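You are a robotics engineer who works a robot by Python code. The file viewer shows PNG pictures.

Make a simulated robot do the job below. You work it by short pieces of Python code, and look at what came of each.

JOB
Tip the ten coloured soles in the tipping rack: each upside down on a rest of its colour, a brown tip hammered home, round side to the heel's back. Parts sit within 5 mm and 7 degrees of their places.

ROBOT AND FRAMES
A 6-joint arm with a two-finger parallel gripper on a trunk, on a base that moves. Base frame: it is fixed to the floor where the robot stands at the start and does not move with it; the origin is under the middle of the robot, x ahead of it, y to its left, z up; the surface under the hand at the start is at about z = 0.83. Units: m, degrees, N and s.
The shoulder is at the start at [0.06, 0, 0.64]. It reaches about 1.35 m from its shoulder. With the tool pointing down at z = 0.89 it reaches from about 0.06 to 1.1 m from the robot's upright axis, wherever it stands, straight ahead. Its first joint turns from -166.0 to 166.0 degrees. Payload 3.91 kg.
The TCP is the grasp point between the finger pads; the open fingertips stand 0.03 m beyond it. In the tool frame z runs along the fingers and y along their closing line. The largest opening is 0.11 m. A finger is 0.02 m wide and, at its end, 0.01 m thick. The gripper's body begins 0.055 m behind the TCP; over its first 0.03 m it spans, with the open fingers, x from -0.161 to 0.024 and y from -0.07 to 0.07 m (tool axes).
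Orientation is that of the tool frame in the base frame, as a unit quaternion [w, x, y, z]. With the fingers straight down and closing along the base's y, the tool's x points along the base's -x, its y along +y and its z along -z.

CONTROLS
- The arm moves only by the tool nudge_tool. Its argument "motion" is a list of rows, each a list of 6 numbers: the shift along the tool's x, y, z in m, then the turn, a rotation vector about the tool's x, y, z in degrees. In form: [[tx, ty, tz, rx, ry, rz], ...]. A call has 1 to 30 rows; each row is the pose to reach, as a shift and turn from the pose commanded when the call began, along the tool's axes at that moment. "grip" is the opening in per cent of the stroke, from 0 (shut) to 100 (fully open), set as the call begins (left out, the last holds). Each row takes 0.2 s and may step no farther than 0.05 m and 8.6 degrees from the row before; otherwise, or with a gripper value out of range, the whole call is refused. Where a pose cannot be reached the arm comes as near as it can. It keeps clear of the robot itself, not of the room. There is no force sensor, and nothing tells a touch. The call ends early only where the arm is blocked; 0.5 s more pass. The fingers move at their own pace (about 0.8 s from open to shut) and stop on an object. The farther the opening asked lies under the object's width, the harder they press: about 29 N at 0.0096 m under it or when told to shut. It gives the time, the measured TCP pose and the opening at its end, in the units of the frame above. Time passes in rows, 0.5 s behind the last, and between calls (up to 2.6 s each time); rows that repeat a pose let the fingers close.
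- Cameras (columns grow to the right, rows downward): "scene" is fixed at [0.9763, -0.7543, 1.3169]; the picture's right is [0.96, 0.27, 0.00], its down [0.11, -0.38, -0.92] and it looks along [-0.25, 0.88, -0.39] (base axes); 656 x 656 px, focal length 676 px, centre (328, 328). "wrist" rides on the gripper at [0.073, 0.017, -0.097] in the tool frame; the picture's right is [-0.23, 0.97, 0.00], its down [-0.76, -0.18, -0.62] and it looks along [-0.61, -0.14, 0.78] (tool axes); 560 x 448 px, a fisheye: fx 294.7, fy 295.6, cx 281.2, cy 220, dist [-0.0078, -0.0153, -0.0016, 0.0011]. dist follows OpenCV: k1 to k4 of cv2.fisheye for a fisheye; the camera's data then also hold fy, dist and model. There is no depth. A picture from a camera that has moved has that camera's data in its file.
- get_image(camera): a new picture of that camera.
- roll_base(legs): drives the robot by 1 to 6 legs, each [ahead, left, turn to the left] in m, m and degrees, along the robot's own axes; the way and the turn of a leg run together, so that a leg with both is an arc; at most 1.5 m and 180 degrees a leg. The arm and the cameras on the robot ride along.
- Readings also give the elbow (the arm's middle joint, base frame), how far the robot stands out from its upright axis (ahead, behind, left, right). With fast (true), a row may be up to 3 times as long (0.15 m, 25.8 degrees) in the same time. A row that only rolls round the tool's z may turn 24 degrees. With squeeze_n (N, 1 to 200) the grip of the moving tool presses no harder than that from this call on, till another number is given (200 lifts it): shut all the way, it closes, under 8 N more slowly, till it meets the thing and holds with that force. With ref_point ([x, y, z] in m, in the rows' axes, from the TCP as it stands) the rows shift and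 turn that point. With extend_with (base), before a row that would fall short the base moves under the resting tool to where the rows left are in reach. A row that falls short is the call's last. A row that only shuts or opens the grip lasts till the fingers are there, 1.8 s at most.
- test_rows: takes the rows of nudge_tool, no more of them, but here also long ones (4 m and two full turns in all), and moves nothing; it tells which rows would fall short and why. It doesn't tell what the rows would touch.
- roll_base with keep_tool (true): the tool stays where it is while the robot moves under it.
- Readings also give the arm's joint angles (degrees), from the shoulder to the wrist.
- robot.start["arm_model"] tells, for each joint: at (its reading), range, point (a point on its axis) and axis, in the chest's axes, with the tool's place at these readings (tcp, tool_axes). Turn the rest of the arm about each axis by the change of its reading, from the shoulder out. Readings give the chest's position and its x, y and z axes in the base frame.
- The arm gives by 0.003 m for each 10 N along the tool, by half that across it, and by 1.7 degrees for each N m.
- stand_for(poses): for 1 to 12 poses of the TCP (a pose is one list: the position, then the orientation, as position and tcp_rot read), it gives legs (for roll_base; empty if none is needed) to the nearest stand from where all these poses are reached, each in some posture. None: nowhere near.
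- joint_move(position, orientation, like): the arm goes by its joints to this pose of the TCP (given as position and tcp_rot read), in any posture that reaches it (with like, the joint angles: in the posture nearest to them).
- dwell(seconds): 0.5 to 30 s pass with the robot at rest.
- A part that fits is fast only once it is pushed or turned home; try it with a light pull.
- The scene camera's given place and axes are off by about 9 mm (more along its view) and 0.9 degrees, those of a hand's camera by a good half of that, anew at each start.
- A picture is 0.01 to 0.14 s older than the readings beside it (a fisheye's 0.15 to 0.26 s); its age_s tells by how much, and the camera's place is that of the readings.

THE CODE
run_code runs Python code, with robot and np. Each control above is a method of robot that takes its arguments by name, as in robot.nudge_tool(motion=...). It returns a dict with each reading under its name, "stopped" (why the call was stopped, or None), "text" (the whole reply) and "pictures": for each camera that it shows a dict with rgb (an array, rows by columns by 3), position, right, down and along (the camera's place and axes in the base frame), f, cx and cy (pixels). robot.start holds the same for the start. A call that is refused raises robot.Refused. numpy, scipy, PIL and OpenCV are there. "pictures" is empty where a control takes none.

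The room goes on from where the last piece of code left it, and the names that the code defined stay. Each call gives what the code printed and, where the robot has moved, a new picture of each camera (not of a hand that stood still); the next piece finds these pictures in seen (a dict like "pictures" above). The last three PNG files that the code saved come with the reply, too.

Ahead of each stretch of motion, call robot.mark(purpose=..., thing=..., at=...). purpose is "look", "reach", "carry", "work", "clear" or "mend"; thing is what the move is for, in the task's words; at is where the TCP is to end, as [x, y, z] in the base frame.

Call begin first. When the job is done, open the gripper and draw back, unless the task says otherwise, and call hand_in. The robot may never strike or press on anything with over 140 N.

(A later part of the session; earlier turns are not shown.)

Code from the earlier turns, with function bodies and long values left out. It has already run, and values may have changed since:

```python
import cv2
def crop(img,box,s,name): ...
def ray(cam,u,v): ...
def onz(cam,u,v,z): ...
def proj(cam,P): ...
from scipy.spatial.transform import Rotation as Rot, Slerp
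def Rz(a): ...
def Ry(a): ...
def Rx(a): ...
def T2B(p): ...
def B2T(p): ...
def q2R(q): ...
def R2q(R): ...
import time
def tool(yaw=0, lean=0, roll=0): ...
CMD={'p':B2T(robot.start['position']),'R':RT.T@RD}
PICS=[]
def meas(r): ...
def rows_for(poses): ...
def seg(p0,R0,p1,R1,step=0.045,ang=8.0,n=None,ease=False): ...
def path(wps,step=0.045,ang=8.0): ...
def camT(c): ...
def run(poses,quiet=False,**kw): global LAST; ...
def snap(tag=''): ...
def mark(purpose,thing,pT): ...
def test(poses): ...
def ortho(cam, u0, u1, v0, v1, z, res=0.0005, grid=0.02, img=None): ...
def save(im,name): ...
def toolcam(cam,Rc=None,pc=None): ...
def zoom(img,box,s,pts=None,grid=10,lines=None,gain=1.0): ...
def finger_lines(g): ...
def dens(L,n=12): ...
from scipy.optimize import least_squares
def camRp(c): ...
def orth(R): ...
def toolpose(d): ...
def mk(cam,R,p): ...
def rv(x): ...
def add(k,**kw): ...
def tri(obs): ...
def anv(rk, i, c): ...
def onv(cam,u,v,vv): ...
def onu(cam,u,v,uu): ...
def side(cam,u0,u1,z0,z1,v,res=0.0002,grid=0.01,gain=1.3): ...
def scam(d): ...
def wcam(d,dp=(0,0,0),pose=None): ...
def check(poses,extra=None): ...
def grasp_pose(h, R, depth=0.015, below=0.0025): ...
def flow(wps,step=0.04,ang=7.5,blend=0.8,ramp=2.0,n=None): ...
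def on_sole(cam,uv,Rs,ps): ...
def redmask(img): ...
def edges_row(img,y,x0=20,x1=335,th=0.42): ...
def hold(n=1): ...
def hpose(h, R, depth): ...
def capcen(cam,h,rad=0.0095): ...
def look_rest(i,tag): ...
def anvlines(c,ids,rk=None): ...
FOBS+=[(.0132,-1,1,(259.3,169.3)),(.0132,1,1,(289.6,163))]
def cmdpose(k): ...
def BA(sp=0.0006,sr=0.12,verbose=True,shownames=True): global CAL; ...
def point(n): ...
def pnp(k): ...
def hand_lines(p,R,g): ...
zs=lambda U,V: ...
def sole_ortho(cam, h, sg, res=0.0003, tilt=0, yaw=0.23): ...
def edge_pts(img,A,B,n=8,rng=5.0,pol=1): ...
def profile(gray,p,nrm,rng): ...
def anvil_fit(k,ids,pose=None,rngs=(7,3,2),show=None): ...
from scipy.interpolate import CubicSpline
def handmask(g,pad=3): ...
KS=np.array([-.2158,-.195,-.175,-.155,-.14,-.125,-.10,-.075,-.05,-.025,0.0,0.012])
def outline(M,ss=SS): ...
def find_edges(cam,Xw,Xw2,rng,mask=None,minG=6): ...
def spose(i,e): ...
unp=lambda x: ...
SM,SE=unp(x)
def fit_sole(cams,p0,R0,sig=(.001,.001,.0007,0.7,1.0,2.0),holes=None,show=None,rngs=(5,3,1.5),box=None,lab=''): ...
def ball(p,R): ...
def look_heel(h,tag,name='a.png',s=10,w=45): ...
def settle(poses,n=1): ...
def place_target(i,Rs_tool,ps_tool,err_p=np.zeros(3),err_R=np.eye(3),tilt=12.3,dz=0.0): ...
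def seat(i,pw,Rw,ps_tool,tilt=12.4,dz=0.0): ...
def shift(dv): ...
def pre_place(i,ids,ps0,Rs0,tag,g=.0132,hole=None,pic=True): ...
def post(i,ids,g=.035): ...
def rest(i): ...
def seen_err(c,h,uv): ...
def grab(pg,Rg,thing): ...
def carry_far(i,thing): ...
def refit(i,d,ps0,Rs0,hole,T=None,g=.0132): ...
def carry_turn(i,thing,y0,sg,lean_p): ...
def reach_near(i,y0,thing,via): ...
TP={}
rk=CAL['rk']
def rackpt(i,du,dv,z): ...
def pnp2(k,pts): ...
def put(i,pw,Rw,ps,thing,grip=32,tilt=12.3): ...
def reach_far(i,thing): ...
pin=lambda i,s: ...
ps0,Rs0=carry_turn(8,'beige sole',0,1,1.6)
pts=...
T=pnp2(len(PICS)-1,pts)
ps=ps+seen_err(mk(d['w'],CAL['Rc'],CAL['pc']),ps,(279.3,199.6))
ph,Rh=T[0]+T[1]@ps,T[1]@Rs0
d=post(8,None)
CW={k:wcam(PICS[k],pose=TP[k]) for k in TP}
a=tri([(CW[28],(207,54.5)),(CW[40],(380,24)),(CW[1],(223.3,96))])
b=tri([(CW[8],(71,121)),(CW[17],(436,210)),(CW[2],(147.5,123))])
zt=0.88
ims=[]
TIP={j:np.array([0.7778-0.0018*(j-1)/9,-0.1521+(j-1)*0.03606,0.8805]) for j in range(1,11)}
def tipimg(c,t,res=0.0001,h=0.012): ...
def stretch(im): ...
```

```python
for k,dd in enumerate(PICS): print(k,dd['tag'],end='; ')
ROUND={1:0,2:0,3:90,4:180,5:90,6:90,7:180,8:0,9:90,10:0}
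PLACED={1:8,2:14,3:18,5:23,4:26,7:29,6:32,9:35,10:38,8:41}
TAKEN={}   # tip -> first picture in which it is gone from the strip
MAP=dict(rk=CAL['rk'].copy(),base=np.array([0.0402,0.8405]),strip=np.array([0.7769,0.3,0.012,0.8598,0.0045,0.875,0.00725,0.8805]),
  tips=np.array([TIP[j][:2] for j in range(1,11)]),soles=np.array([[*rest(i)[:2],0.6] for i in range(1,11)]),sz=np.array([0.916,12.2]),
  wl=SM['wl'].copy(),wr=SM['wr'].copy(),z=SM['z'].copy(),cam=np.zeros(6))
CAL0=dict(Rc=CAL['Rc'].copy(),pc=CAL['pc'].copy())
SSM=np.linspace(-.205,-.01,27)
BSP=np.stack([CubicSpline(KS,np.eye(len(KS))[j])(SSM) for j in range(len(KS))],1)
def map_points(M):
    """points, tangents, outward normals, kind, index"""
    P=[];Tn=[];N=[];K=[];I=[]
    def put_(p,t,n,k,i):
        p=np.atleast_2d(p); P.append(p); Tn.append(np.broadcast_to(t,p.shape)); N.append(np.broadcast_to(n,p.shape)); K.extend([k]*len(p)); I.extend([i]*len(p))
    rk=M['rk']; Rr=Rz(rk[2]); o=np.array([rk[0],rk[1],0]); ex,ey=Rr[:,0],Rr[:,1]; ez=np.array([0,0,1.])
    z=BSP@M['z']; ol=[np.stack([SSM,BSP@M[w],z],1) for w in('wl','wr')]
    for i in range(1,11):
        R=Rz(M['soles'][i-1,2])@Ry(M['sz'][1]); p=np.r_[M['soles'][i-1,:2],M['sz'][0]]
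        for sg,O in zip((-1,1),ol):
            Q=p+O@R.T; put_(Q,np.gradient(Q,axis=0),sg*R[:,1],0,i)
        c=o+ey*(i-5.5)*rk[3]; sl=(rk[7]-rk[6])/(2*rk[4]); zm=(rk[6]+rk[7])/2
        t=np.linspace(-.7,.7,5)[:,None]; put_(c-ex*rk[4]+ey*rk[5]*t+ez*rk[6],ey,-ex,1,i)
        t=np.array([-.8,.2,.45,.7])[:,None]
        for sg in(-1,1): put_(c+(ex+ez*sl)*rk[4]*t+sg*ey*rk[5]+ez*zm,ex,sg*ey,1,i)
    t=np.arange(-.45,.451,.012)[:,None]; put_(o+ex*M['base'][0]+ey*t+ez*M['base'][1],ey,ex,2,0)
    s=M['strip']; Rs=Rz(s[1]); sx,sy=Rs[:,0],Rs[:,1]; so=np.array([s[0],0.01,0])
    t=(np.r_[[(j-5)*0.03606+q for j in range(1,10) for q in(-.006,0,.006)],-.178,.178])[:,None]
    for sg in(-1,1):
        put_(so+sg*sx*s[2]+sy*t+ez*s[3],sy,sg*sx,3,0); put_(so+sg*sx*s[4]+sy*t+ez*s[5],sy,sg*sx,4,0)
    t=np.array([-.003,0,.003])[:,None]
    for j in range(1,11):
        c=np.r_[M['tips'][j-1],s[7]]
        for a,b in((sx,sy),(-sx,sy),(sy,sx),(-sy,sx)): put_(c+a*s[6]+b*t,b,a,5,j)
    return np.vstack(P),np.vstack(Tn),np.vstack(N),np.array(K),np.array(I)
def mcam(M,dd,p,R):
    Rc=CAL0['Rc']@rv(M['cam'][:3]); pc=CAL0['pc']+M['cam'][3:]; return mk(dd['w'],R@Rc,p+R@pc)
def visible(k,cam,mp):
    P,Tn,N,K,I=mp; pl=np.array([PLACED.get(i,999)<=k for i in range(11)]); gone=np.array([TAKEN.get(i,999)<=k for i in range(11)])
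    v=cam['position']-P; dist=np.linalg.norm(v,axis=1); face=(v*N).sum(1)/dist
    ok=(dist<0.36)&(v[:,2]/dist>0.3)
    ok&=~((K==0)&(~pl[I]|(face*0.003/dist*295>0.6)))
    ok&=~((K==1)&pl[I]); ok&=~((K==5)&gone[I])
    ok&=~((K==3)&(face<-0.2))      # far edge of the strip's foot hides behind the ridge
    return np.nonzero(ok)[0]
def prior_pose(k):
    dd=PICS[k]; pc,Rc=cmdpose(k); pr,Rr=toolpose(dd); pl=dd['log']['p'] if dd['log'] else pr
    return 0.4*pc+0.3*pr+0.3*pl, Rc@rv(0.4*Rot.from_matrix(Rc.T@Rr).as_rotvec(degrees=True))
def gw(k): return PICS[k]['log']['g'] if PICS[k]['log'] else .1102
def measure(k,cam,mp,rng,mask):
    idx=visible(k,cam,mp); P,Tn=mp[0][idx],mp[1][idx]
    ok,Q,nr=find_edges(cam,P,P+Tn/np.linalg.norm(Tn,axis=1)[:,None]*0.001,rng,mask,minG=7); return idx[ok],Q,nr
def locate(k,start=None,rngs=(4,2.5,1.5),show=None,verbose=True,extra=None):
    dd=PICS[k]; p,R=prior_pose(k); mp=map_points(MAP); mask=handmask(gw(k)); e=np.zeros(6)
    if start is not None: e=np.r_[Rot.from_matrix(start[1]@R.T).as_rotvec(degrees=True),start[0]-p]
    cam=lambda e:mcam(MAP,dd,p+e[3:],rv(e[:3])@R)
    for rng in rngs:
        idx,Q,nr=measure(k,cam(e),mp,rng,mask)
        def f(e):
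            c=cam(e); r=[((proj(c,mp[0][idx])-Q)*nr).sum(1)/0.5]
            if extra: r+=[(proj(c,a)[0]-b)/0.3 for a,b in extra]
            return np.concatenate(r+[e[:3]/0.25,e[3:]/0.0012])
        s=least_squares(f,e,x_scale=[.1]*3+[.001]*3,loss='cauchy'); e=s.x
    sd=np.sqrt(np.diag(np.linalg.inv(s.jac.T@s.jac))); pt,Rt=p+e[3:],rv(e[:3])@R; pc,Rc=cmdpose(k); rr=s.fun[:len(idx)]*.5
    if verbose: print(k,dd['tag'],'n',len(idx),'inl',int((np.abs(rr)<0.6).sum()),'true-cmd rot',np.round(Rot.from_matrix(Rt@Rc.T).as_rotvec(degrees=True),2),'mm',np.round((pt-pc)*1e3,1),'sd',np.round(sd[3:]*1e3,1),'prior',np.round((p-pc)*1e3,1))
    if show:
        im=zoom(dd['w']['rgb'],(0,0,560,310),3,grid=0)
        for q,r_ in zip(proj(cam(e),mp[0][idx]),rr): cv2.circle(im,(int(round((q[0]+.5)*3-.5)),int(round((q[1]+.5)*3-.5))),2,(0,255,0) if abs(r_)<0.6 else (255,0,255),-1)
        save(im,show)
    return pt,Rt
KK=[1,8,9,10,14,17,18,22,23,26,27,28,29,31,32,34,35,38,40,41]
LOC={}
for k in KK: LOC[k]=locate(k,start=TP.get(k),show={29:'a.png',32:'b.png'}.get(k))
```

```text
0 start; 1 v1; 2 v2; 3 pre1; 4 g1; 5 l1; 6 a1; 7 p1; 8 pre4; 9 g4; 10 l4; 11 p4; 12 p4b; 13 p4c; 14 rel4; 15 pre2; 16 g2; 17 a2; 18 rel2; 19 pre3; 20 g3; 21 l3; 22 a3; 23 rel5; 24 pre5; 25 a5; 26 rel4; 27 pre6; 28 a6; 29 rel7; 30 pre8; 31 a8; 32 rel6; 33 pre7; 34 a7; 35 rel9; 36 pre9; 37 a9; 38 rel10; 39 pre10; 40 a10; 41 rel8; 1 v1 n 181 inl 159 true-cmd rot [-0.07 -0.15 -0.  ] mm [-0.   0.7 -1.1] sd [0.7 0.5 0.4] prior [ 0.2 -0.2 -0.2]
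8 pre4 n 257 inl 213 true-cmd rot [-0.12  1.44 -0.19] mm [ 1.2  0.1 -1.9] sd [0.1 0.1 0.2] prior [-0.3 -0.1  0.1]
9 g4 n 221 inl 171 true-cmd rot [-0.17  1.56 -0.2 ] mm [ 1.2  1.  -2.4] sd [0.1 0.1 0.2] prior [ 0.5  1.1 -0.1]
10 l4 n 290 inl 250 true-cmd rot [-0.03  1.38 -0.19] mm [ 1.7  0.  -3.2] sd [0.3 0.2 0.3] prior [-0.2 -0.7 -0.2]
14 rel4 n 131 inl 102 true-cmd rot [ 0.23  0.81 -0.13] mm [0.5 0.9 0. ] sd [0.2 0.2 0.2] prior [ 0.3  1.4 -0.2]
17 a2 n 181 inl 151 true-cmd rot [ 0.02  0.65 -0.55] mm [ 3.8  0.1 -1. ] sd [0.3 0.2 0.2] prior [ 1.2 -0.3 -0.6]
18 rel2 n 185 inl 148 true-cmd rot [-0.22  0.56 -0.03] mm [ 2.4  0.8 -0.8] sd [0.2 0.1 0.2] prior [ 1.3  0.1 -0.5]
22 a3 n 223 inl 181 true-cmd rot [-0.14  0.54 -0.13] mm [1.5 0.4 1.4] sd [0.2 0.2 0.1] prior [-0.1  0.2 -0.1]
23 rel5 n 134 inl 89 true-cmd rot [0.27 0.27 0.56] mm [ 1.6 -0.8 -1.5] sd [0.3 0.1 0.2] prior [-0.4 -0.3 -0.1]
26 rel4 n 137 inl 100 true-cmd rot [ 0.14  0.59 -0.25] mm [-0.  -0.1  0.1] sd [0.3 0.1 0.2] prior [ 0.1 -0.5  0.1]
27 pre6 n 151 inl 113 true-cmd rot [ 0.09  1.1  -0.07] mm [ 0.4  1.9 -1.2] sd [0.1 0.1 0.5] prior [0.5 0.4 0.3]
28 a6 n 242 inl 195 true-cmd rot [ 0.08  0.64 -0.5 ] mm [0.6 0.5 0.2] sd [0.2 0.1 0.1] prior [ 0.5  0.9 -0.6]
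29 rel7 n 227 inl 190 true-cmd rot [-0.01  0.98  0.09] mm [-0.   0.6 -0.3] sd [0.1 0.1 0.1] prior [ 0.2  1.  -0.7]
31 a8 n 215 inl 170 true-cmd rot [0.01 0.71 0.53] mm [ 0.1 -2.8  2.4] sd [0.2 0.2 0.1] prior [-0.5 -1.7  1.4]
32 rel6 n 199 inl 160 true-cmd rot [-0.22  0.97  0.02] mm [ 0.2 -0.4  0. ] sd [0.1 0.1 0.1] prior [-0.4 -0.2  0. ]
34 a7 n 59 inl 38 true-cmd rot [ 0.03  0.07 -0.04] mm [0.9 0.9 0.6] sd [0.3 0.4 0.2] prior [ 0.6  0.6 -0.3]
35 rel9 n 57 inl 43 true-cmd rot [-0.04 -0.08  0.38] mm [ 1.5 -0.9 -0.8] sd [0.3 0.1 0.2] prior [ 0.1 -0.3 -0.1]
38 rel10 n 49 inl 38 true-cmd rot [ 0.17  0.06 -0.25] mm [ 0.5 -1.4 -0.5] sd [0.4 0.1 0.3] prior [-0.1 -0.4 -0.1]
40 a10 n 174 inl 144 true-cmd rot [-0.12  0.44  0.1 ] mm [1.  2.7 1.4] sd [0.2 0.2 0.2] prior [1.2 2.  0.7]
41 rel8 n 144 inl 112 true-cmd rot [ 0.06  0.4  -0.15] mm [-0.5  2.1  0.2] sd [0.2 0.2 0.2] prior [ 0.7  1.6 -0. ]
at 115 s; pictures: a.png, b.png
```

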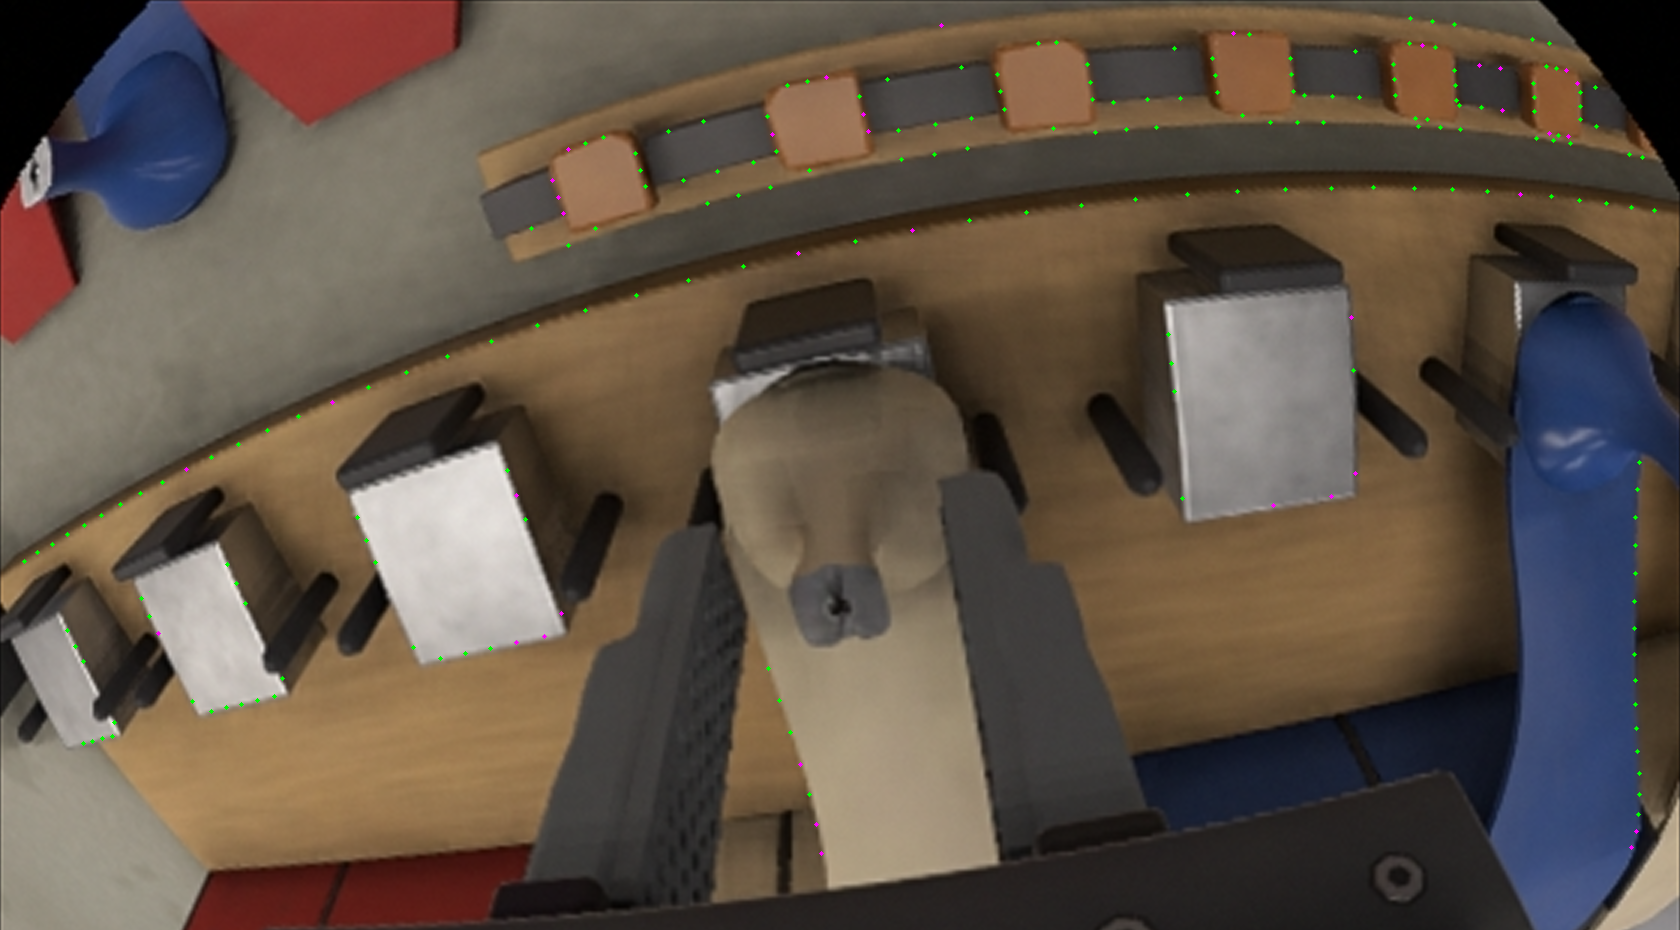

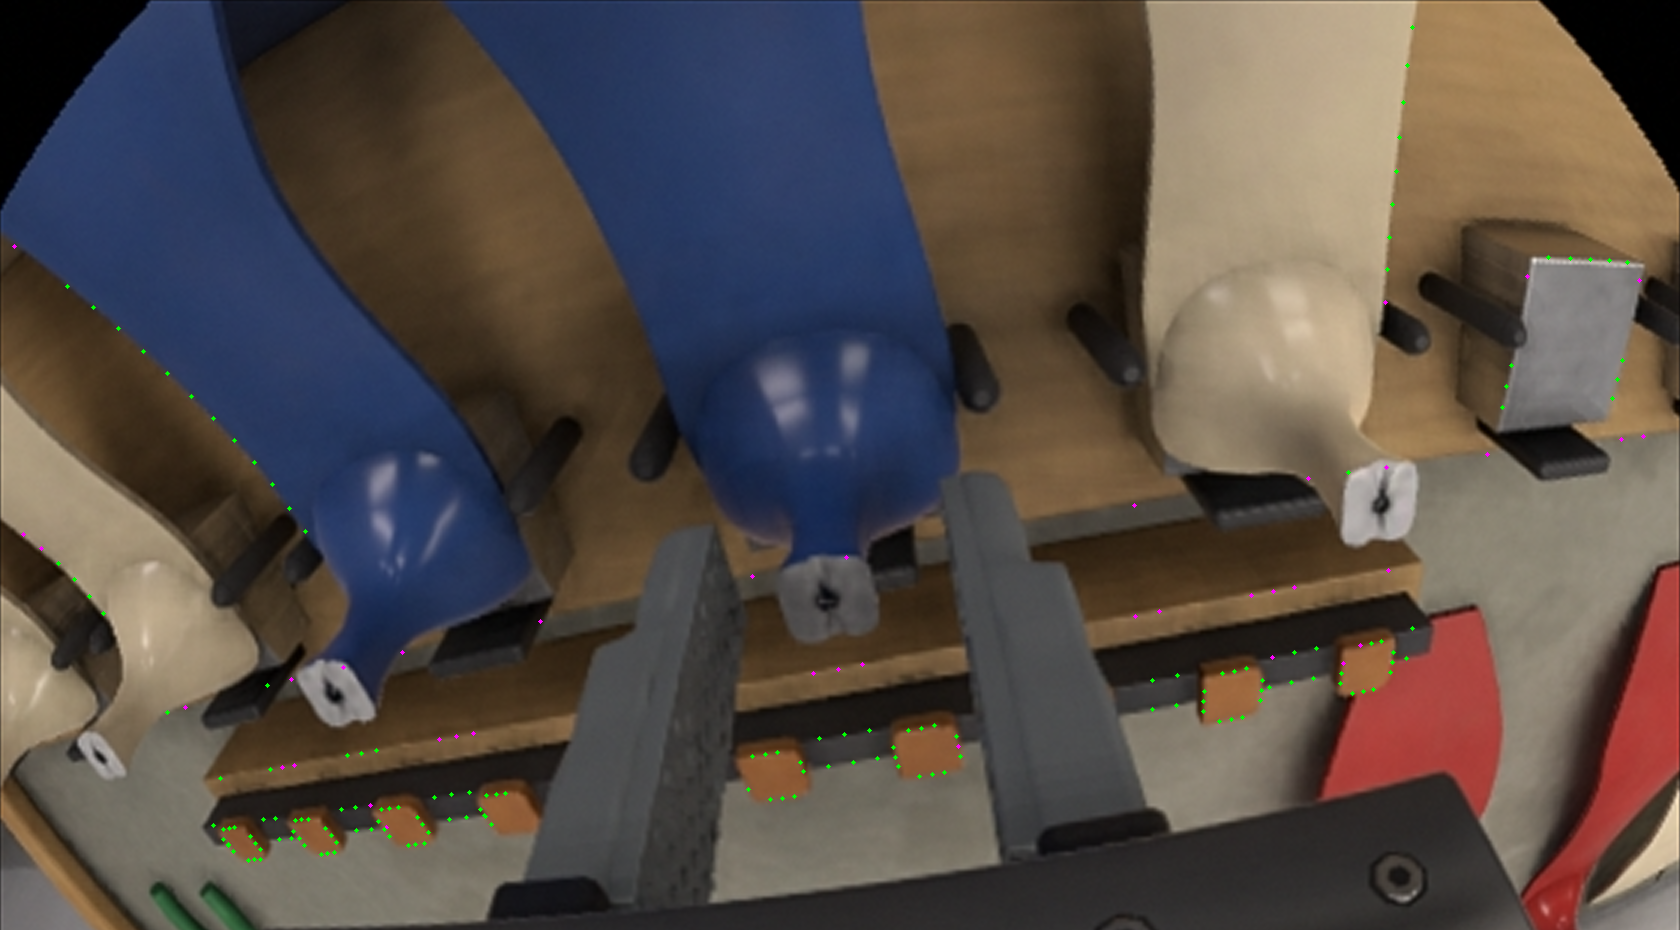

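```python
import copy
MKEYS=['rk','base','strip','tips','soles','sz','wl','wr','z','cam']
MSIG=dict(rk=np.array([.002,.002,.2,.0003,.0003,.0003,.002,.002]),base=np.array([.002,.002]),strip=np.array([.002,.3,.001,.002,.001,.002,.0005,.002]),tips=np.full((10,2),.001),
  soles=np.tile([.0015,.002,1.0],(10,1)),sz=np.array([.001,.5]),wl=np.full(len(KS),.0004),wr=np.full(len(KS),.0004),z=np.full(len(KS),.0005),cam=np.array([.15,.15,.15,.0008,.0008,.0008]))
MAP0=copy.deepcopy(MAP)
def pack(M): return np.concatenate([np.ravel(M[k]) for k in MKEYS])
def unpack(x):
    M={}; o=0
    for k in MKEYS: n=MAP0[k].size; M[k]=x[o:o+n].reshape(MAP0[k].shape); o+=n
    return M
HOLES=[(14,1,(469.3,174.8)),(14,2,(284.5,203)),(17,2,(125,215)),(17,1,(41.8,236.5)),(18,3,(276.3,199.3)),(18,2,(115.5,230.3)),(18,1,(32.3,245.3)),(29,7,(279.3,202)),(31,7,(451.3,154)),(31,5,(132,208.8)),(31,4,(47.5,232)),
 (32,6,(275.3,199)),(32,7,(460,167.3)),(32,5,(111,231.3)),(32,4,(33.5,252.3)),(40,7,(451.7,153)),(40,9,(133,211)),(41,8,(280,201.3)),(41,7,(466,167.5)),(41,9,(117.7,231)),(41,10,(34.7,250)),('s',1,(241.7,515.3))]
HOLES=HOLES[:-1]
def joint(KK,rngs=(3,2,1.5),free=None,verbose=True):
    global MAP
    m0=pack(MAP0); sg=pack(MSIG); nm=len(m0); PR={k:prior_pose(k) for k in KK}; masks={k:handmask(gw(k)) for k in KK}
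    xm=(pack(MAP)-m0)/sg; ES=np.array([.25]*3+[.0009]*3)
    E={k:np.r_[Rot.from_matrix(LOC[k][1]@PR[k][1].T).as_rotvec(degrees=True),LOC[k][0]-PR[k][0]]/ES for k in KK}
    FX=np.array([[sx*CAL['fing'][1],sy*(g+CAL['fing'][0])/2,CAL['fing'][2]] for g,sy,sx,uv in FOBS]); FU=np.array([f[3] for f in FOBS])
    def camk(M,k,e): e=e*ES; return mcam(M,PICS[k],PR[k][0]+e[3:],rv(e[:3])@PR[k][1])
    def rk_(M,mp,k,e):
        c=camk(M,k,e); idx,Q,nr=D[k]; r=((proj(c,mp[0][idx])-Q)*nr).sum(1)/0.6
        h=[(proj(c,np.r_[M['soles'][i-1,:2],M['sz'][0]])[0]-uv)/0.4 for kk,i,uv in HOLES if kk==k]
        return np.concatenate([r]+h)
    rf=lambda M:((proj(mcam(M,PICS[0],np.zeros(3),np.eye(3)),FX)-FU)/0.6).ravel()
    for rng in rngs:
        M=unpack(m0+xm*sg); mp=map_points(M); D={k:measure(k,camk(M,k,E[k]),mp,rng,masks[k]) for k in KK}
        for it in range(3):
            M=unpack(m0+xm*sg); mp=map_points(M); r0={k:rk_(M,mp,k,E[k]) for k in KK}; f0=rf(M); off=np.r_[0,np.cumsum([len(r0[k]) for k in KK])]
            N=off[-1]+len(f0); J=np.zeros((N,nm+6*len(KK)))
            for a in range(nm):
                x2=xm.copy(); x2[a]+=1e-3; M2=unpack(m0+x2*sg); mp2=map_points(M2)
                J[:,a]=np.concatenate([rk_(M2,mp2,k,E[k])-r0[k] for k in KK]+[rf(M2)-f0])/1e-3
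            for b,k in enumerate(KK):
                for a in range(6):
                    e=E[k].copy(); e[a]+=1e-3; J[off[b]:off[b+1],nm+6*b+a]=(rk_(M,mp,k,e)-r0[k])/1e-3
            r=np.concatenate([r0[k] for k in KK]+[f0]); w=1/(1+r**2); w[:off[-1]]*=0.5
            x=np.r_[xm,np.concatenate([E[k] for k in KK])]; Hs=J.T@(J*w[:,None])+np.eye(len(x)); x=x-np.linalg.solve(Hs,J.T@(w*r)+x)
            xm=x[:nm]
            for b,k in enumerate(KK): E[k]=x[nm+6*b:nm+6*b+6]
        if verbose: print('rng',rng,'n',len(r),'inl',(np.abs(r)<1).mean(),'med px',np.median(np.abs(r))*.6)
    MAP=unpack(m0+xm*sg); SD=unpack(np.sqrt(np.diag(np.linalg.inv(Hs)))[:nm]*sg)
    for k in KK: e=E[k]*ES; LOC[k]=(PR[k][0]+e[3:],rv(e[:3])@PR[k][1])
    if verbose:
        for k in('rk','base','strip','sz','cam'): print(k,MAP[k],'\n   sd',SD[k])
        print('soles off mm / yaw\n',np.c_[(MAP['soles'][:,:2]-np.array([rackpt2(i)[:2] for i in range(1,11)]))*1e3,MAP['soles'][:,2]].round(1).T)
        print('tips\n',MAP['tips'].T)
        for k in KK: print(k,PICS[k]['tag'],'rot',np.round(Rot.from_matrix(LOC[k][1]@cmdpose(k)[1].T).as_rotvec(degrees=True),2),'true-cmd',np.round((LOC[k][0]-cmdpose(k)[0])*1e3,1),'true-prior',np.round(E[k][3:]*.9,1))
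def rackpt2(i,du=0.005):
    rk=MAP['rk']; q=Rz(rk[2])@np.array([du,(i-5.5)*rk[3],0]); return np.array([rk[0]+q[0],rk[1]+q[1],MAP['sz'][0]])
for k in KK: LOC[k]=TP[k] if k in TP else (LOC[k][0]*0.5+0.5*prior_pose(k)[0],prior_pose(k)[1])
t0=time.time(); joint(KK,rngs=(4,3,2,1.5)); print(time.time()-t0)
```

```text
rng 4 n 3769 inl 0.7943751658264792 med px 0.225657554707537
rng 3 n 3776 inl 0.831832627118644 med px 0.1996804610505416
rng 2 n 3671 inl 0.872514301280305 med px 0.18966495405648318
rng 1.5 n 3600 inl 0.9097222222222222 med px 0.18504573538080712
rk [0.7062 0.01   0.2325 0.092  0.0234 0.0215 0.8685 0.8599] 
   sd [0.0004 0.0002 0.046  0.0001 0.0003 0.0001 0.0003 0.0003]
base [0.0407 0.8388] 
   sd [0.0003 0.0003]
strip [0.7774 0.2717 0.0119 0.8589 0.0044 0.8753 0.0073 0.881 ] 
   sd [0.0002 0.0484 0.     0.0003 0.     0.0003 0.     0.0003]
sz [ 0.9157 12.1691] 
   sd [0.0003 0.1522]
cam [ 0.0654 -0.1341 -0.001  -0.0004  0.0003  0.0001] 
   sd [0.0653 0.0613 0.0561 0.0002 0.0002 0.0002]
soles off mm / yaw
 [[-2.2 -0.6 -1.  -0.7 -2.1 -1.2 -1.  -1.9 -0.3  0.1]
 [-1.1 -1.6 -0.2 -0.5 -0.9  1.4 -0.7 -0.4  0.2  0.7]
 [ 0.4 -0.2  0.8  0.4  0.2 -0.1  0.8 -0.4  0.8  0.6]]
tips
 [[ 0.7778  0.7774  0.7773  0.7772  0.777   0.7768  0.7766  0.7765  0.7764  0.7762]
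 [-0.1517 -0.1157 -0.0798 -0.0439 -0.0079  0.0282  0.064   0.1001  0.1361  0.1722]]
1 v1 rot [ 0.07 -0.25  0.02] true-cmd [ 0.2  0.2 -0.4] true-prior [-0.   0.4 -0.2]
8 pre4 rot [-0.02  0.16 -0.14] true-cmd [ 0.3 -0.1  0.1] true-prior [ 0.5 -0.  -0.1]
9 g4 rot [-0.07  0.13 -0.15] true-cmd [ 1.   0.9 -0.2] true-prior [ 0.6 -0.2 -0.2]
10 l4 rot [ 0.01  0.22 -0.14] true-cmd [-0.   0.  -1.3] true-prior [ 0.2  0.8 -1.1]
14 rel4 rot [ 0.21  0.12 -0.04] true-cmd [0.6 0.8 0.1] true-prior [ 0.3 -0.6  0.4]
17 a2 rot [ 0.09  0.09 -0.49] true-cmd [ 2.9  0.2 -0.6] true-prior [1.7 0.5 0. ]
18 rel2 rot [-0.11  0.02  0.11] true-cmd [ 1.9  0.8 -0.6] true-prior [ 0.6  0.7 -0.1]
22 a3 rot [-0.12  0.03 -0.01] true-cmd [0.7 0.5 1.2] true-prior [0.8 0.2 1.3]
23 rel5 rot [ 0.08 -0.14  0.12] true-cmd [-0.6 -0.3 -1. ] true-prior [-0.3 -0.  -0.9]
26 rel4 rot [ 0.1  -0.02 -0.02] true-cmd [-0.5  0.  -0.3] true-prior [-0.6  0.5 -0.3]
27 pre6 rot [ 0.05 -0.01 -0.03] true-cmd [ 0.4  1.1 -0.1] true-prior [-0.1  0.7 -0.4]
28 a6 rot [ 0.12 -0.18 -0.43] true-cmd [0.2 0.3 0.1] true-prior [-0.4 -0.5  0.7]
29 rel7 rot [0.08 0.15 0.15] true-cmd [-0.2  0.2 -0.5] true-prior [-0.4 -0.8  0.2]
31 a8 rot [ 0.11 -0.09  0.58] true-cmd [-0.7 -3.   2.1] true-prior [-0.2 -1.3  0.7]
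32 rel6 rot [-0.04  0.13  0.08] true-cmd [-0.5 -0.8 -0.2] true-prior [-0.1 -0.6 -0.2]
34 a7 rot [-0.16  0.13 -0.12] true-cmd [0.7 1.5 0.5] true-prior [0.  0.9 0.7]
35 rel9 rot [-0.1  -0.07  0.27] true-cmd [ 0.9 -0.7 -1. ] true-prior [ 0.7 -0.4 -0.8]
38 rel10 rot [ 0.11  0.06 -0.09] true-cmd [-0.1 -0.7 -0.7] true-prior [ 0.  -0.3 -0.7]
40 a10 rot [-0.01 -0.01  0.11] true-cmd [1.3 2.2 1.7] true-prior [0.1 0.2 1. ]
41 rel8 rot [ 0.1  -0.13 -0.12] true-cmd [-0.1  1.9  0.6] true-prior [-0.8  0.3  0.6]
28.757500171661377
at 115 s; pictures: none, as the robot has not moved
```

```python
def prior_pose(k):
    dd=PICS[k]; pc,Rc=cmdpose(k); pr,Rr=toolpose(dd); pl=dd['log']['p'] if dd['log'] else pr
    return 0.2*pc+0.4*pr+0.4*pl, Rc@rv(0.5*Rot.from_matrix(Rc.T@Rr).as_rotvec(degrees=True))
def tipP(j): return np.r_[MAP['tips'][j-1],MAP['strip'][7]]
def heelP(i): return np.r_[MAP['soles'][i-1,:2],MAP['sz'][0]]
def tcam(dd): return mcam(MAP,dd,np.zeros(3),np.eye(3))
SY=MAP['strip'][1]; ZG=0.8757+0.03
Rg=tool(SY+90,0); pg=np.r_[tipP(1)[:2],ZG]; pre=pg+[0,0,0.016]
poses=flow([(CMD['p']+[0,0,0.05],None),((0.76,0.05,0.99),tool(SY+135,0)),(pg+[0,0.01,0.07],Rg),(pre,Rg,2)],step=0.048,ang=8.3,blend=0.6)
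check(poses); test(poses)
mark('reach','brown tip',pg)
r=run(poses[:3]); r=run(settle(poses[3:]),grip=24) if False else None
```

```text
rows 17 hand max u 0.848  min z 0.972
every row is in reach
t 115.8 n 3 p [0.7151 0.2097 0.98  ] err mm [-2.4  1.9 -0.8] rot [ 0.01  0.31 -0.26] g 0.0352 j [-27.6, 9.5, 0.0, 88.2, 0.5, 83.3, -154.3] STOP None
at 116 s; pictures: scene, wrist
```

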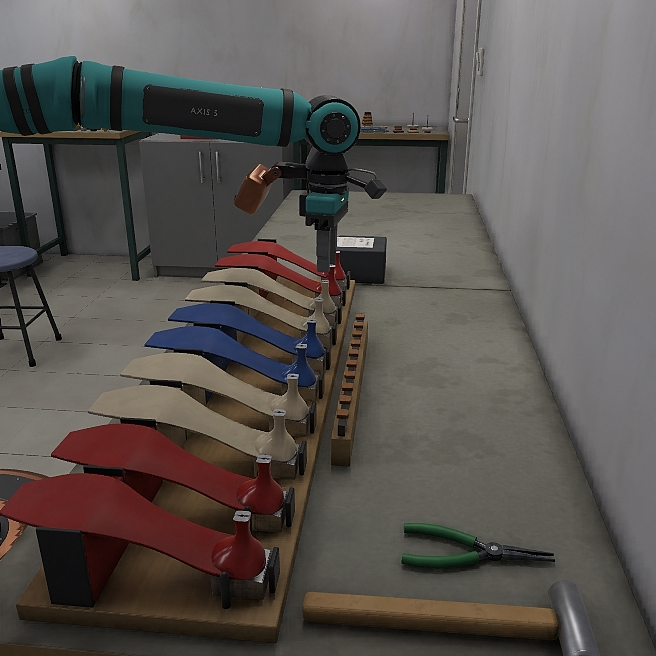

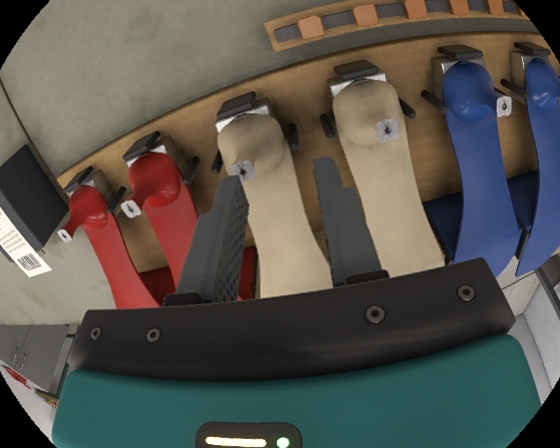

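```python
snap('up8')
mark('reach','brown tip',pg)
r=run(settle(poses[3:]),grip=24)
d=snap('t1pre'); k=len(PICS)-1; LOC[k]=locate(k,show='b.png')
c=mcam(MAP,d,*LOC[k]); 
save(np.hstack([stretch(tipimg(c,tipP(1),0.00004)),cv2.resize(zoom(c['rgb'],(240,140,320,220),7.5,pts=proj(c,tipP(1))),(600,600))]),'a.png')
```

```text
t 119.4 n 15 p [ 0.7767 -0.1523  0.9187] err mm [-1.1 -0.7 -3. ] rot [-0.06  0.25  0.03] g 0.0261 j [1.8, 13.6, 0.0, 89.3, -0.2, 77.1, -101.4] STOP None
43 t1pre n 88 inl 67 true-cmd rot [-0.14  0.06 -0.16] mm [-0.9 -0.5 -0.8] sd [0.2 0.2 0.4] prior [ 0.   0.3 -1.3]
at 119 s; pictures: scene, wrist, b.png, a.png
```

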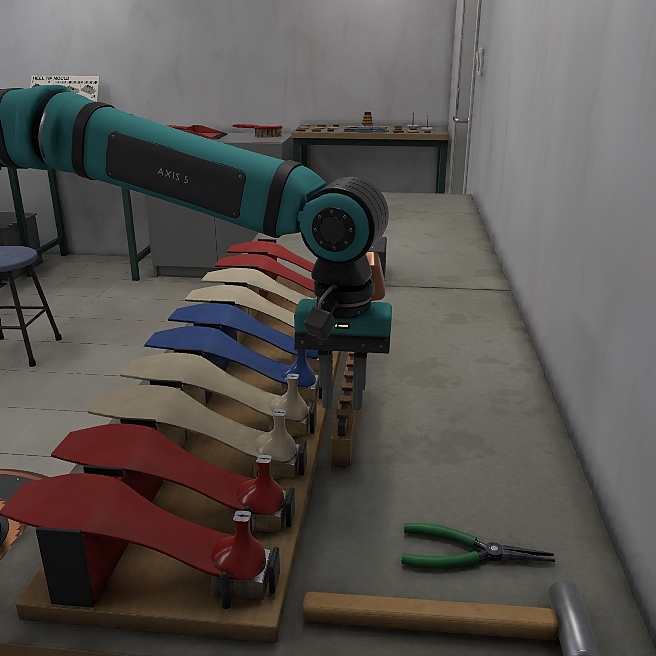

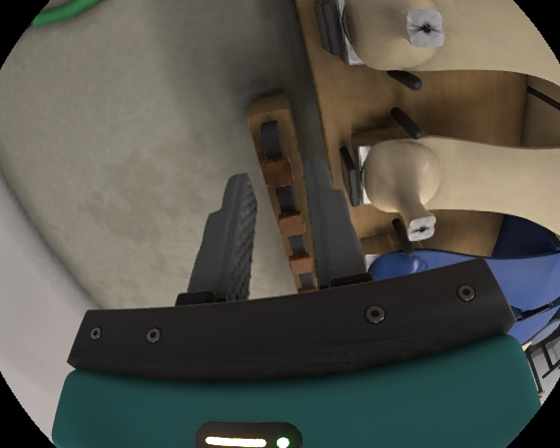

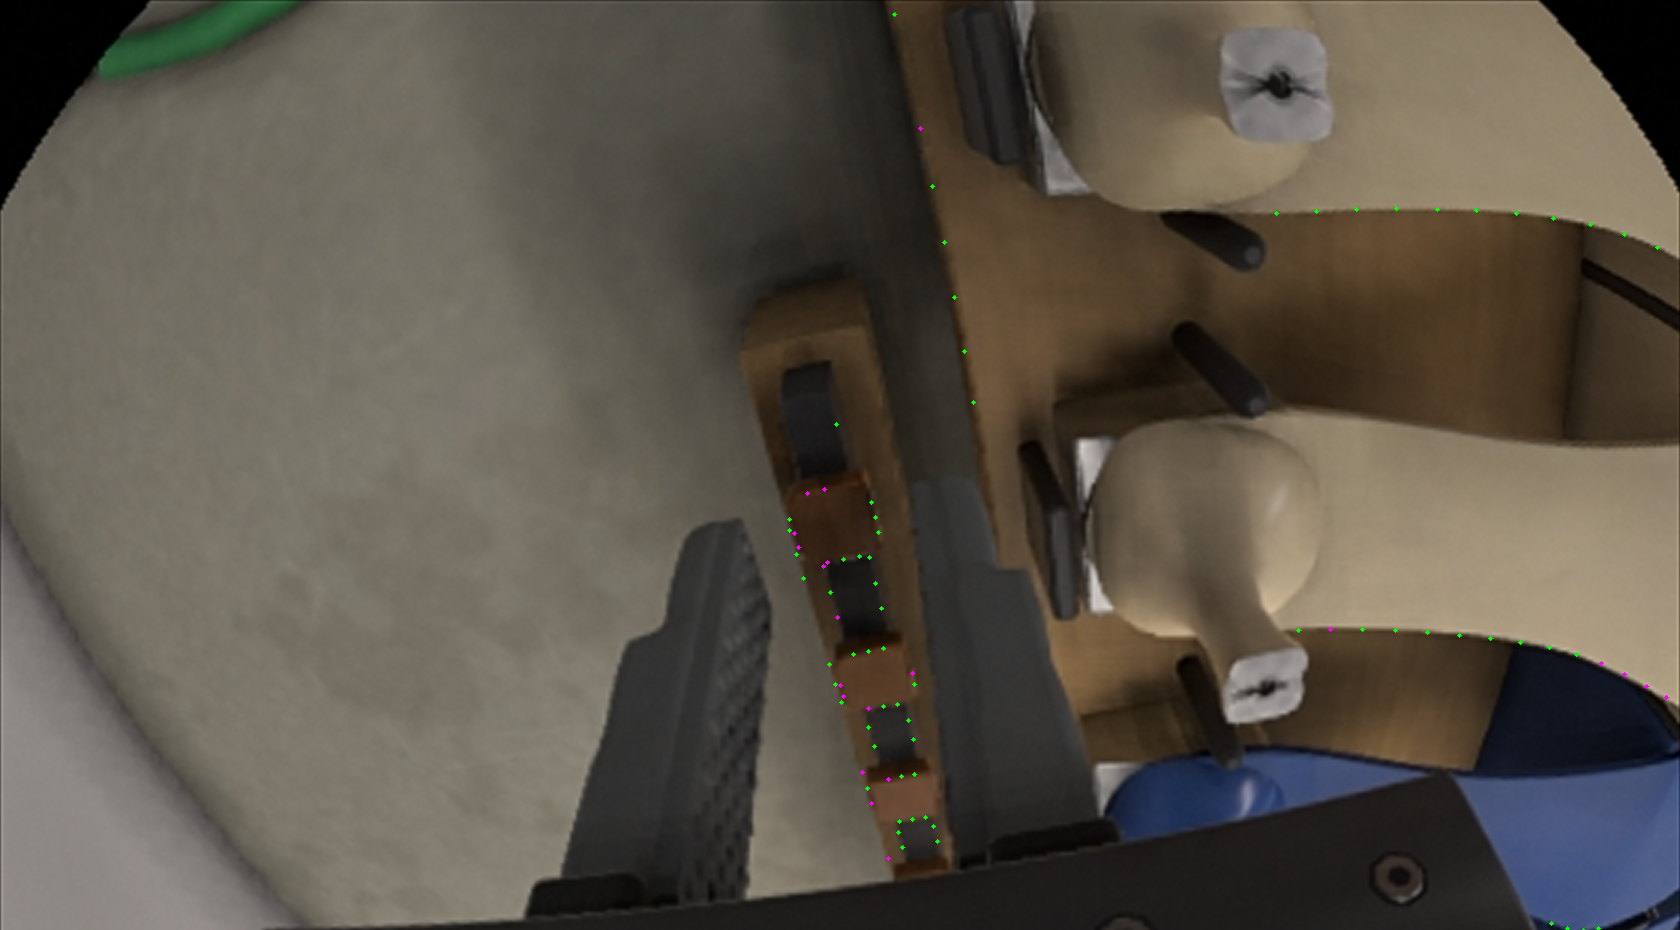

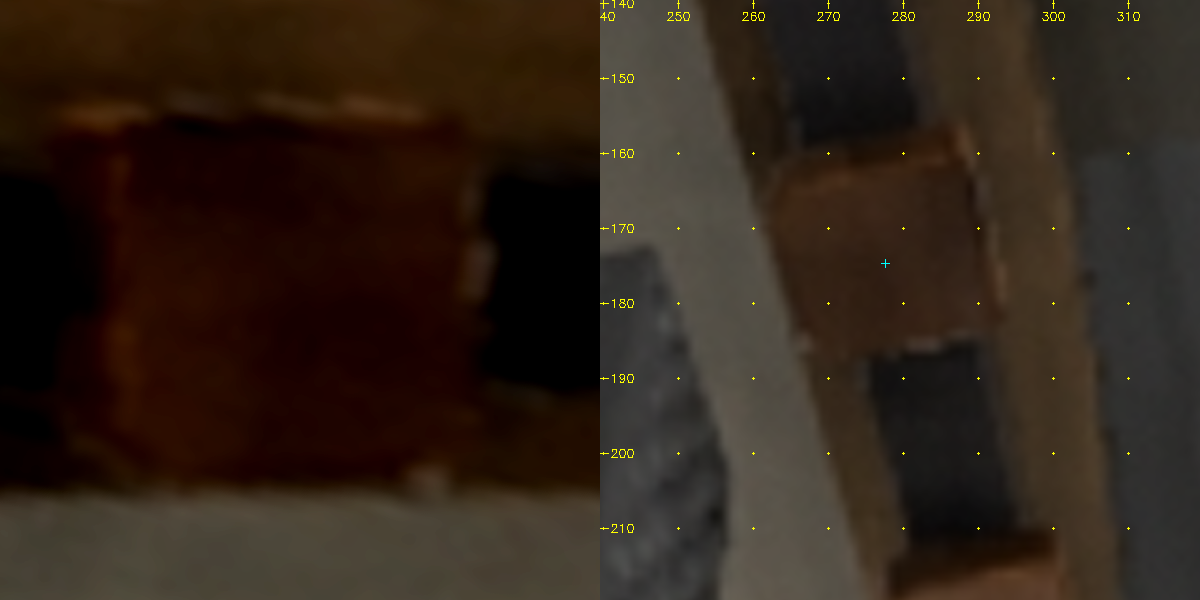

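```python
def snapN(tag,n=4):
    d=snap(tag); acc=d['w']['rgb'].astype(np.float32); acs=d['s']['rgb'].astype(np.float32)
    for _ in range(n-1):
        acc+=robot.get_image(camera='wrist')['pictures']['wrist']['rgb']; acs+=robot.get_image(camera='scene')['pictures']['scene']['rgb']
    d['w']['rgb']=np.round(acc/n).astype(np.uint8); d['s']['rgb']=np.round(acs/n).astype(np.uint8); return d
err=LOC[k][0]-CMD['p']; tg=pg-err
r=run([(tg+[0,0,0.007],Rg),(tg+[0,0,0.0015],Rg),(tg,Rg)])
r=run(hold(1),grip=0)
d=snapN('t1g'); k=len(PICS)-1; LOC[k]=locate(k,show='b.png')
p,R=LOC[k]; tt=R.T@(tipP(1)-p); print('tip top in tool',tt*1e3)
def tip_lines(tt):
    h=0.00725; sq=np.array([[h,-h,0],[h,h,0],[-h,h,0],[-h,-h,0],[h,-h,0]])
    return [tt+sq,tt+sq[:2]+[0,0,0.0057]]
tc=tcam(d)
save(np.hstack([zoom(d['w']['rgb'],(240,140,320,220),9,gain=1.8),zoom(d['w']['rgb'],(240,140,320,220),9,gain=1.8,lines=[proj(tc,l) for l in tip_lines(tt)])]),'a.png')
```

```text
t 120.3 n 3 p [ 0.7775 -0.1512  0.905 ] err mm [-1.2 -0.1 -1.5] rot [-0.06  0.25  0.03] g 0.0261 j [1.7, 13.8, 0.0, 90.5, -0.2, 75.6, -101.3] STOP None
t 120.8 n 1 p [ 0.7774 -0.1516  0.9048] err mm [-1.2 -0.5 -1.7] rot [-0.14  0.34  0.03] g 0.0141 j [1.8, 13.8, 0.0, 90.5, -0.2, 75.7, -101.3] STOP None
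44 t1g n 45 inl 33 true-cmd rot [ 0.01  0.39 -0.19] mm [-0.8 -0.2 -0.8] sd [0.2 0.2 0.4] prior [-0.3  0.3 -1.1]
tip top in tool [ 0.2791 -0.085  24.6155]
at 121 s; pictures: scene, wrist, b.png, a.png
```

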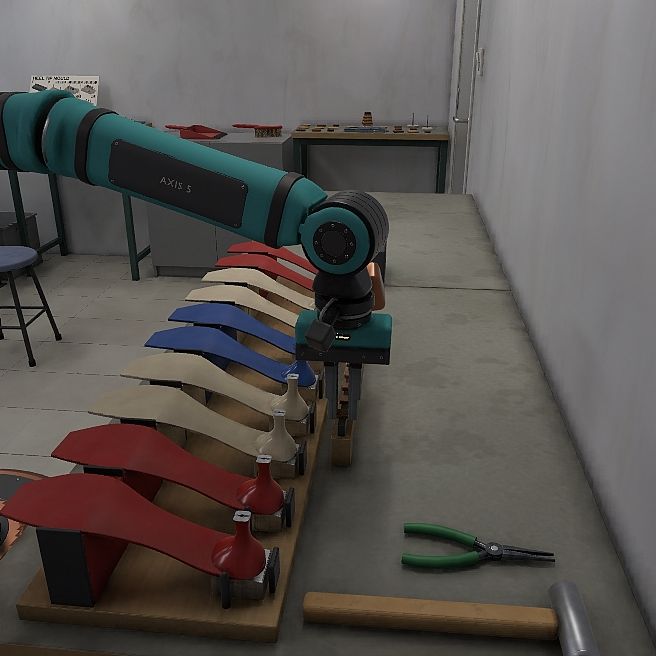

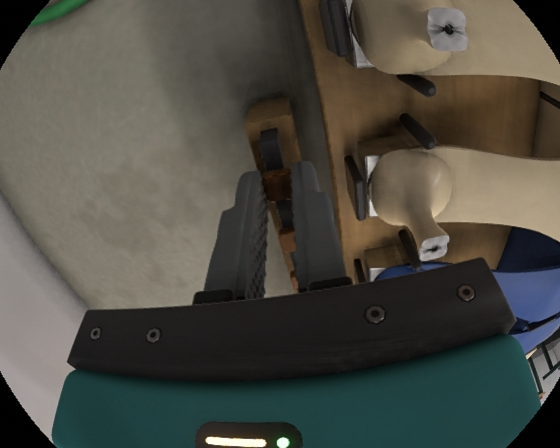

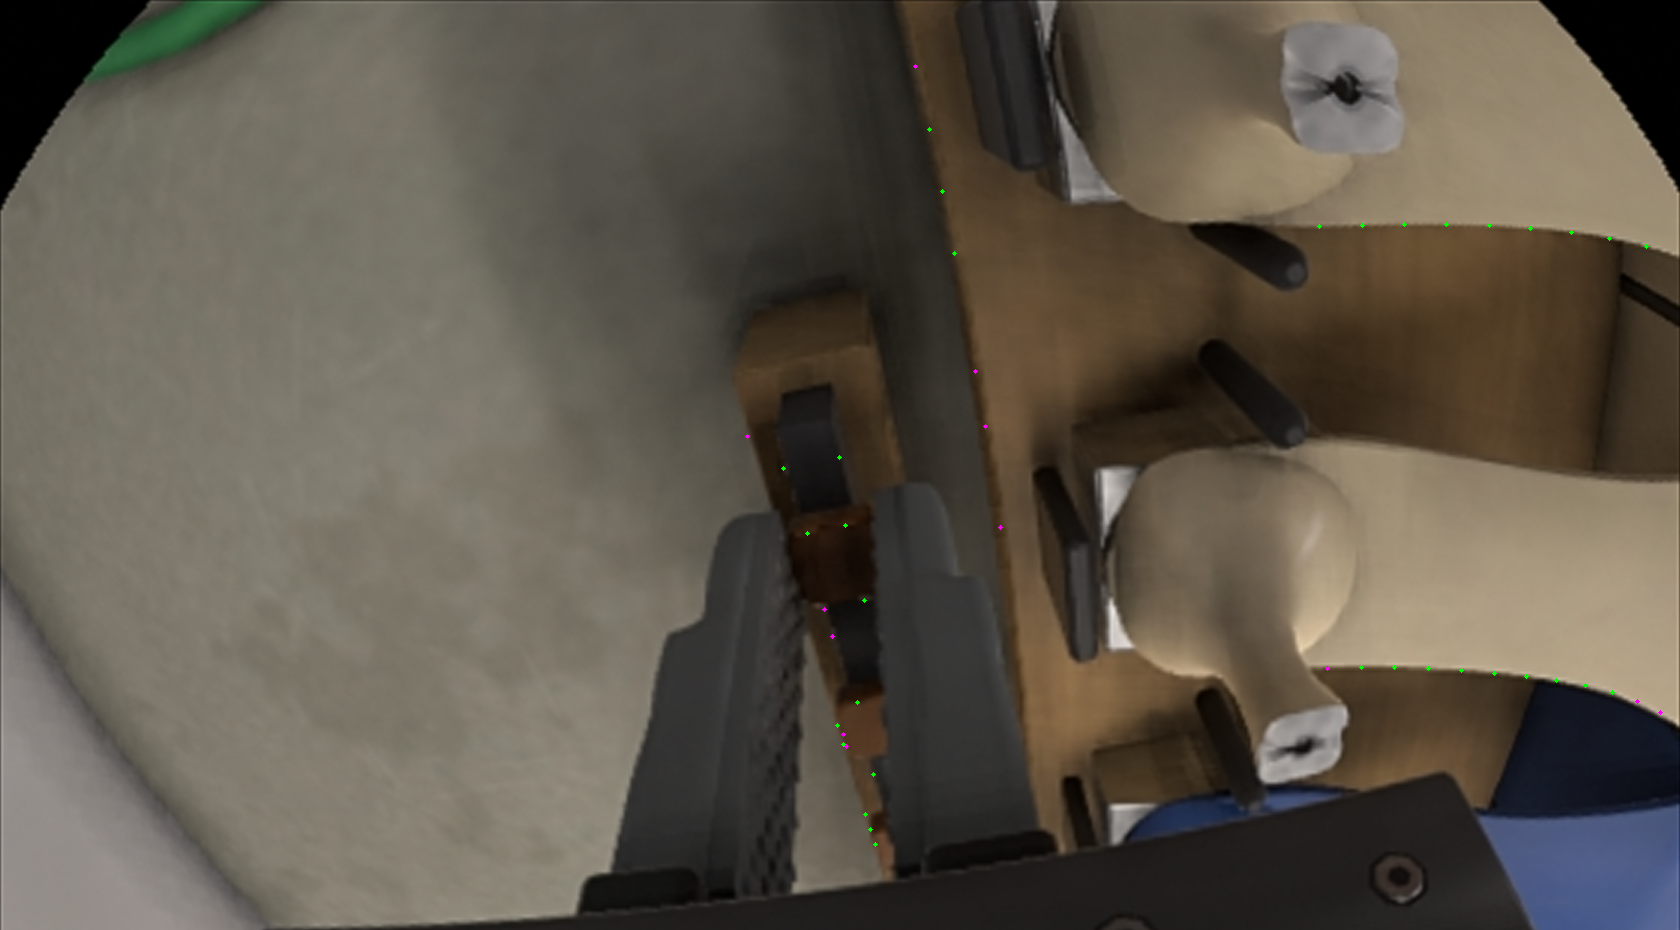

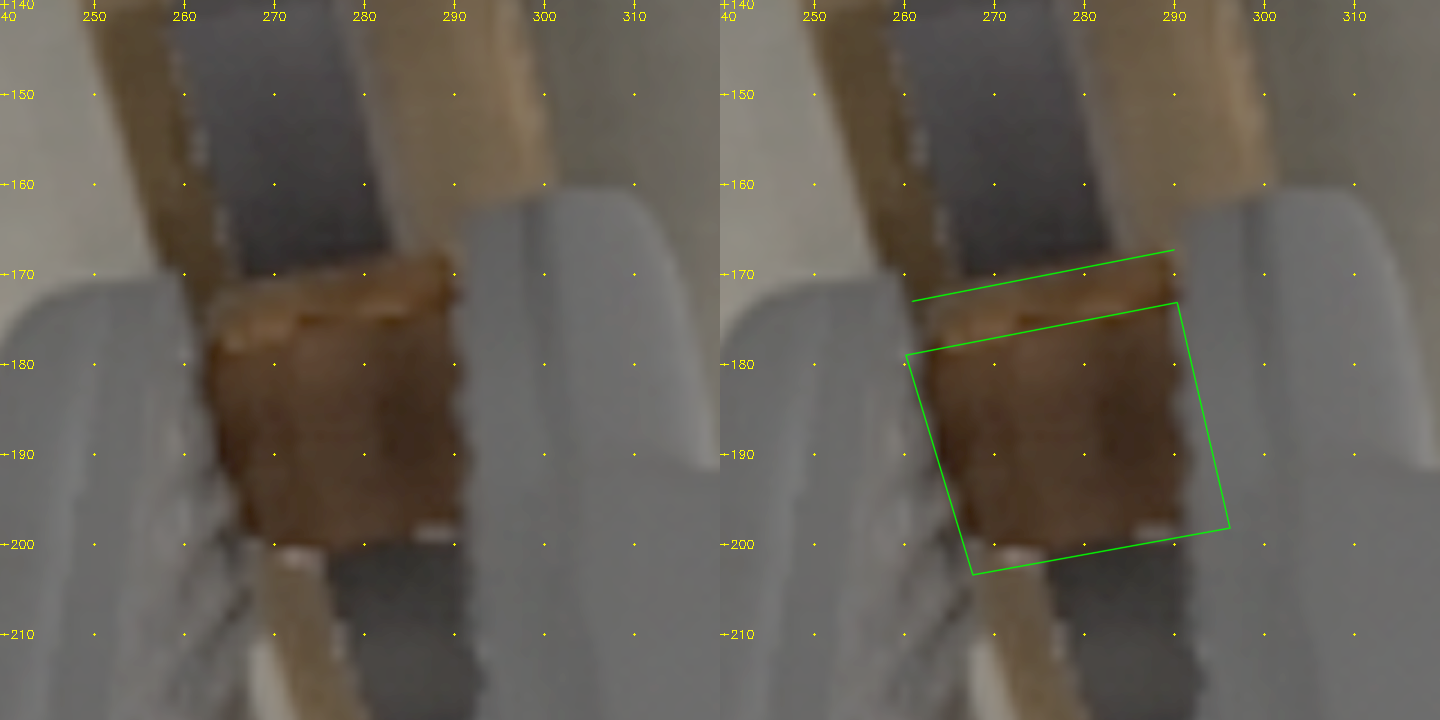

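```python
import inspect
print(CMD)
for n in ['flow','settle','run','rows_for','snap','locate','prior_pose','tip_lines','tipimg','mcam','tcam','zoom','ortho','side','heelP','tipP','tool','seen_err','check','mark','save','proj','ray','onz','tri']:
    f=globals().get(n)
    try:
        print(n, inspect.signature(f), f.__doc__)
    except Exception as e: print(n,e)
print(len(PICS), TAKEN, PLACED)
print(MAP.keys())
print(np.round(MAP['soles'],4))
print([np.round(heelP(i),4) for i in range(1,11)])
print([np.round(tipP(i),4) for i in range(1,11)])
print(PICS[-1].keys())
```

```text
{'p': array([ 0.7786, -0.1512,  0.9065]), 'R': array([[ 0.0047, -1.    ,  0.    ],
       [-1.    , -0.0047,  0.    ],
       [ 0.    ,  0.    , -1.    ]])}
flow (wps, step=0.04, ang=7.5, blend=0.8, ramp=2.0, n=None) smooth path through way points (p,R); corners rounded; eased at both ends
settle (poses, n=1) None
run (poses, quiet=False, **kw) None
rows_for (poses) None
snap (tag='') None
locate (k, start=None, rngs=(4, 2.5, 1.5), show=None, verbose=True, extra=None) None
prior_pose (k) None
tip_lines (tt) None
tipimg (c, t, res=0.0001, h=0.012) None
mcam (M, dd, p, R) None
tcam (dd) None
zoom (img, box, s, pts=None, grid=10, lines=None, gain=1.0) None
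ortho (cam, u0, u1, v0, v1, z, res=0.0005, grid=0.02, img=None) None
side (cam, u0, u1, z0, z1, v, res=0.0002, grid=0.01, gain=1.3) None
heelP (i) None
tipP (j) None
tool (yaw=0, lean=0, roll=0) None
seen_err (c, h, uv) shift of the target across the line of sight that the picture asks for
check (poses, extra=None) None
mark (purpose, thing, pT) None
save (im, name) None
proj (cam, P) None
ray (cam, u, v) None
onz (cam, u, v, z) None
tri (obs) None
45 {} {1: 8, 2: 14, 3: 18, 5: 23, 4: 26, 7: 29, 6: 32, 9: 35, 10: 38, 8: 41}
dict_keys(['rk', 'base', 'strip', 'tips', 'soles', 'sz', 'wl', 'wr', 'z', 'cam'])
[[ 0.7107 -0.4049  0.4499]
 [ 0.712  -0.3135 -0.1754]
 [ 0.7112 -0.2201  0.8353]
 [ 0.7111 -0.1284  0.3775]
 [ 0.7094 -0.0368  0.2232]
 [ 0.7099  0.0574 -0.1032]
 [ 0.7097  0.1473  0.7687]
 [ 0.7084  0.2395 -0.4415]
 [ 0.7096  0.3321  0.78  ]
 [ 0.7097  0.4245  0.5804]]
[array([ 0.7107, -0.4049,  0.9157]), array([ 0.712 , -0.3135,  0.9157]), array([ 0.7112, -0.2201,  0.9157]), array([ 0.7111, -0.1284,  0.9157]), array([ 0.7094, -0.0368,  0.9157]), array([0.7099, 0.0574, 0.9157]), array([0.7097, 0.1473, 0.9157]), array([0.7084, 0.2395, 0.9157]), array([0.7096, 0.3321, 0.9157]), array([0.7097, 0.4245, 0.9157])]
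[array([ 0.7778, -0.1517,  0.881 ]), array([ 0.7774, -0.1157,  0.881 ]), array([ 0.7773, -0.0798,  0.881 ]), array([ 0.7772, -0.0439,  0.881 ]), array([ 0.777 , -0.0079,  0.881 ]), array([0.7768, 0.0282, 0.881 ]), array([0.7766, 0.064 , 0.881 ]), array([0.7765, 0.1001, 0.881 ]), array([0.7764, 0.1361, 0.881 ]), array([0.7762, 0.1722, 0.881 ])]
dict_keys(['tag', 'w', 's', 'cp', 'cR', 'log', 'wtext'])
at 121 s; pictures: none, as the robot has not moved
```

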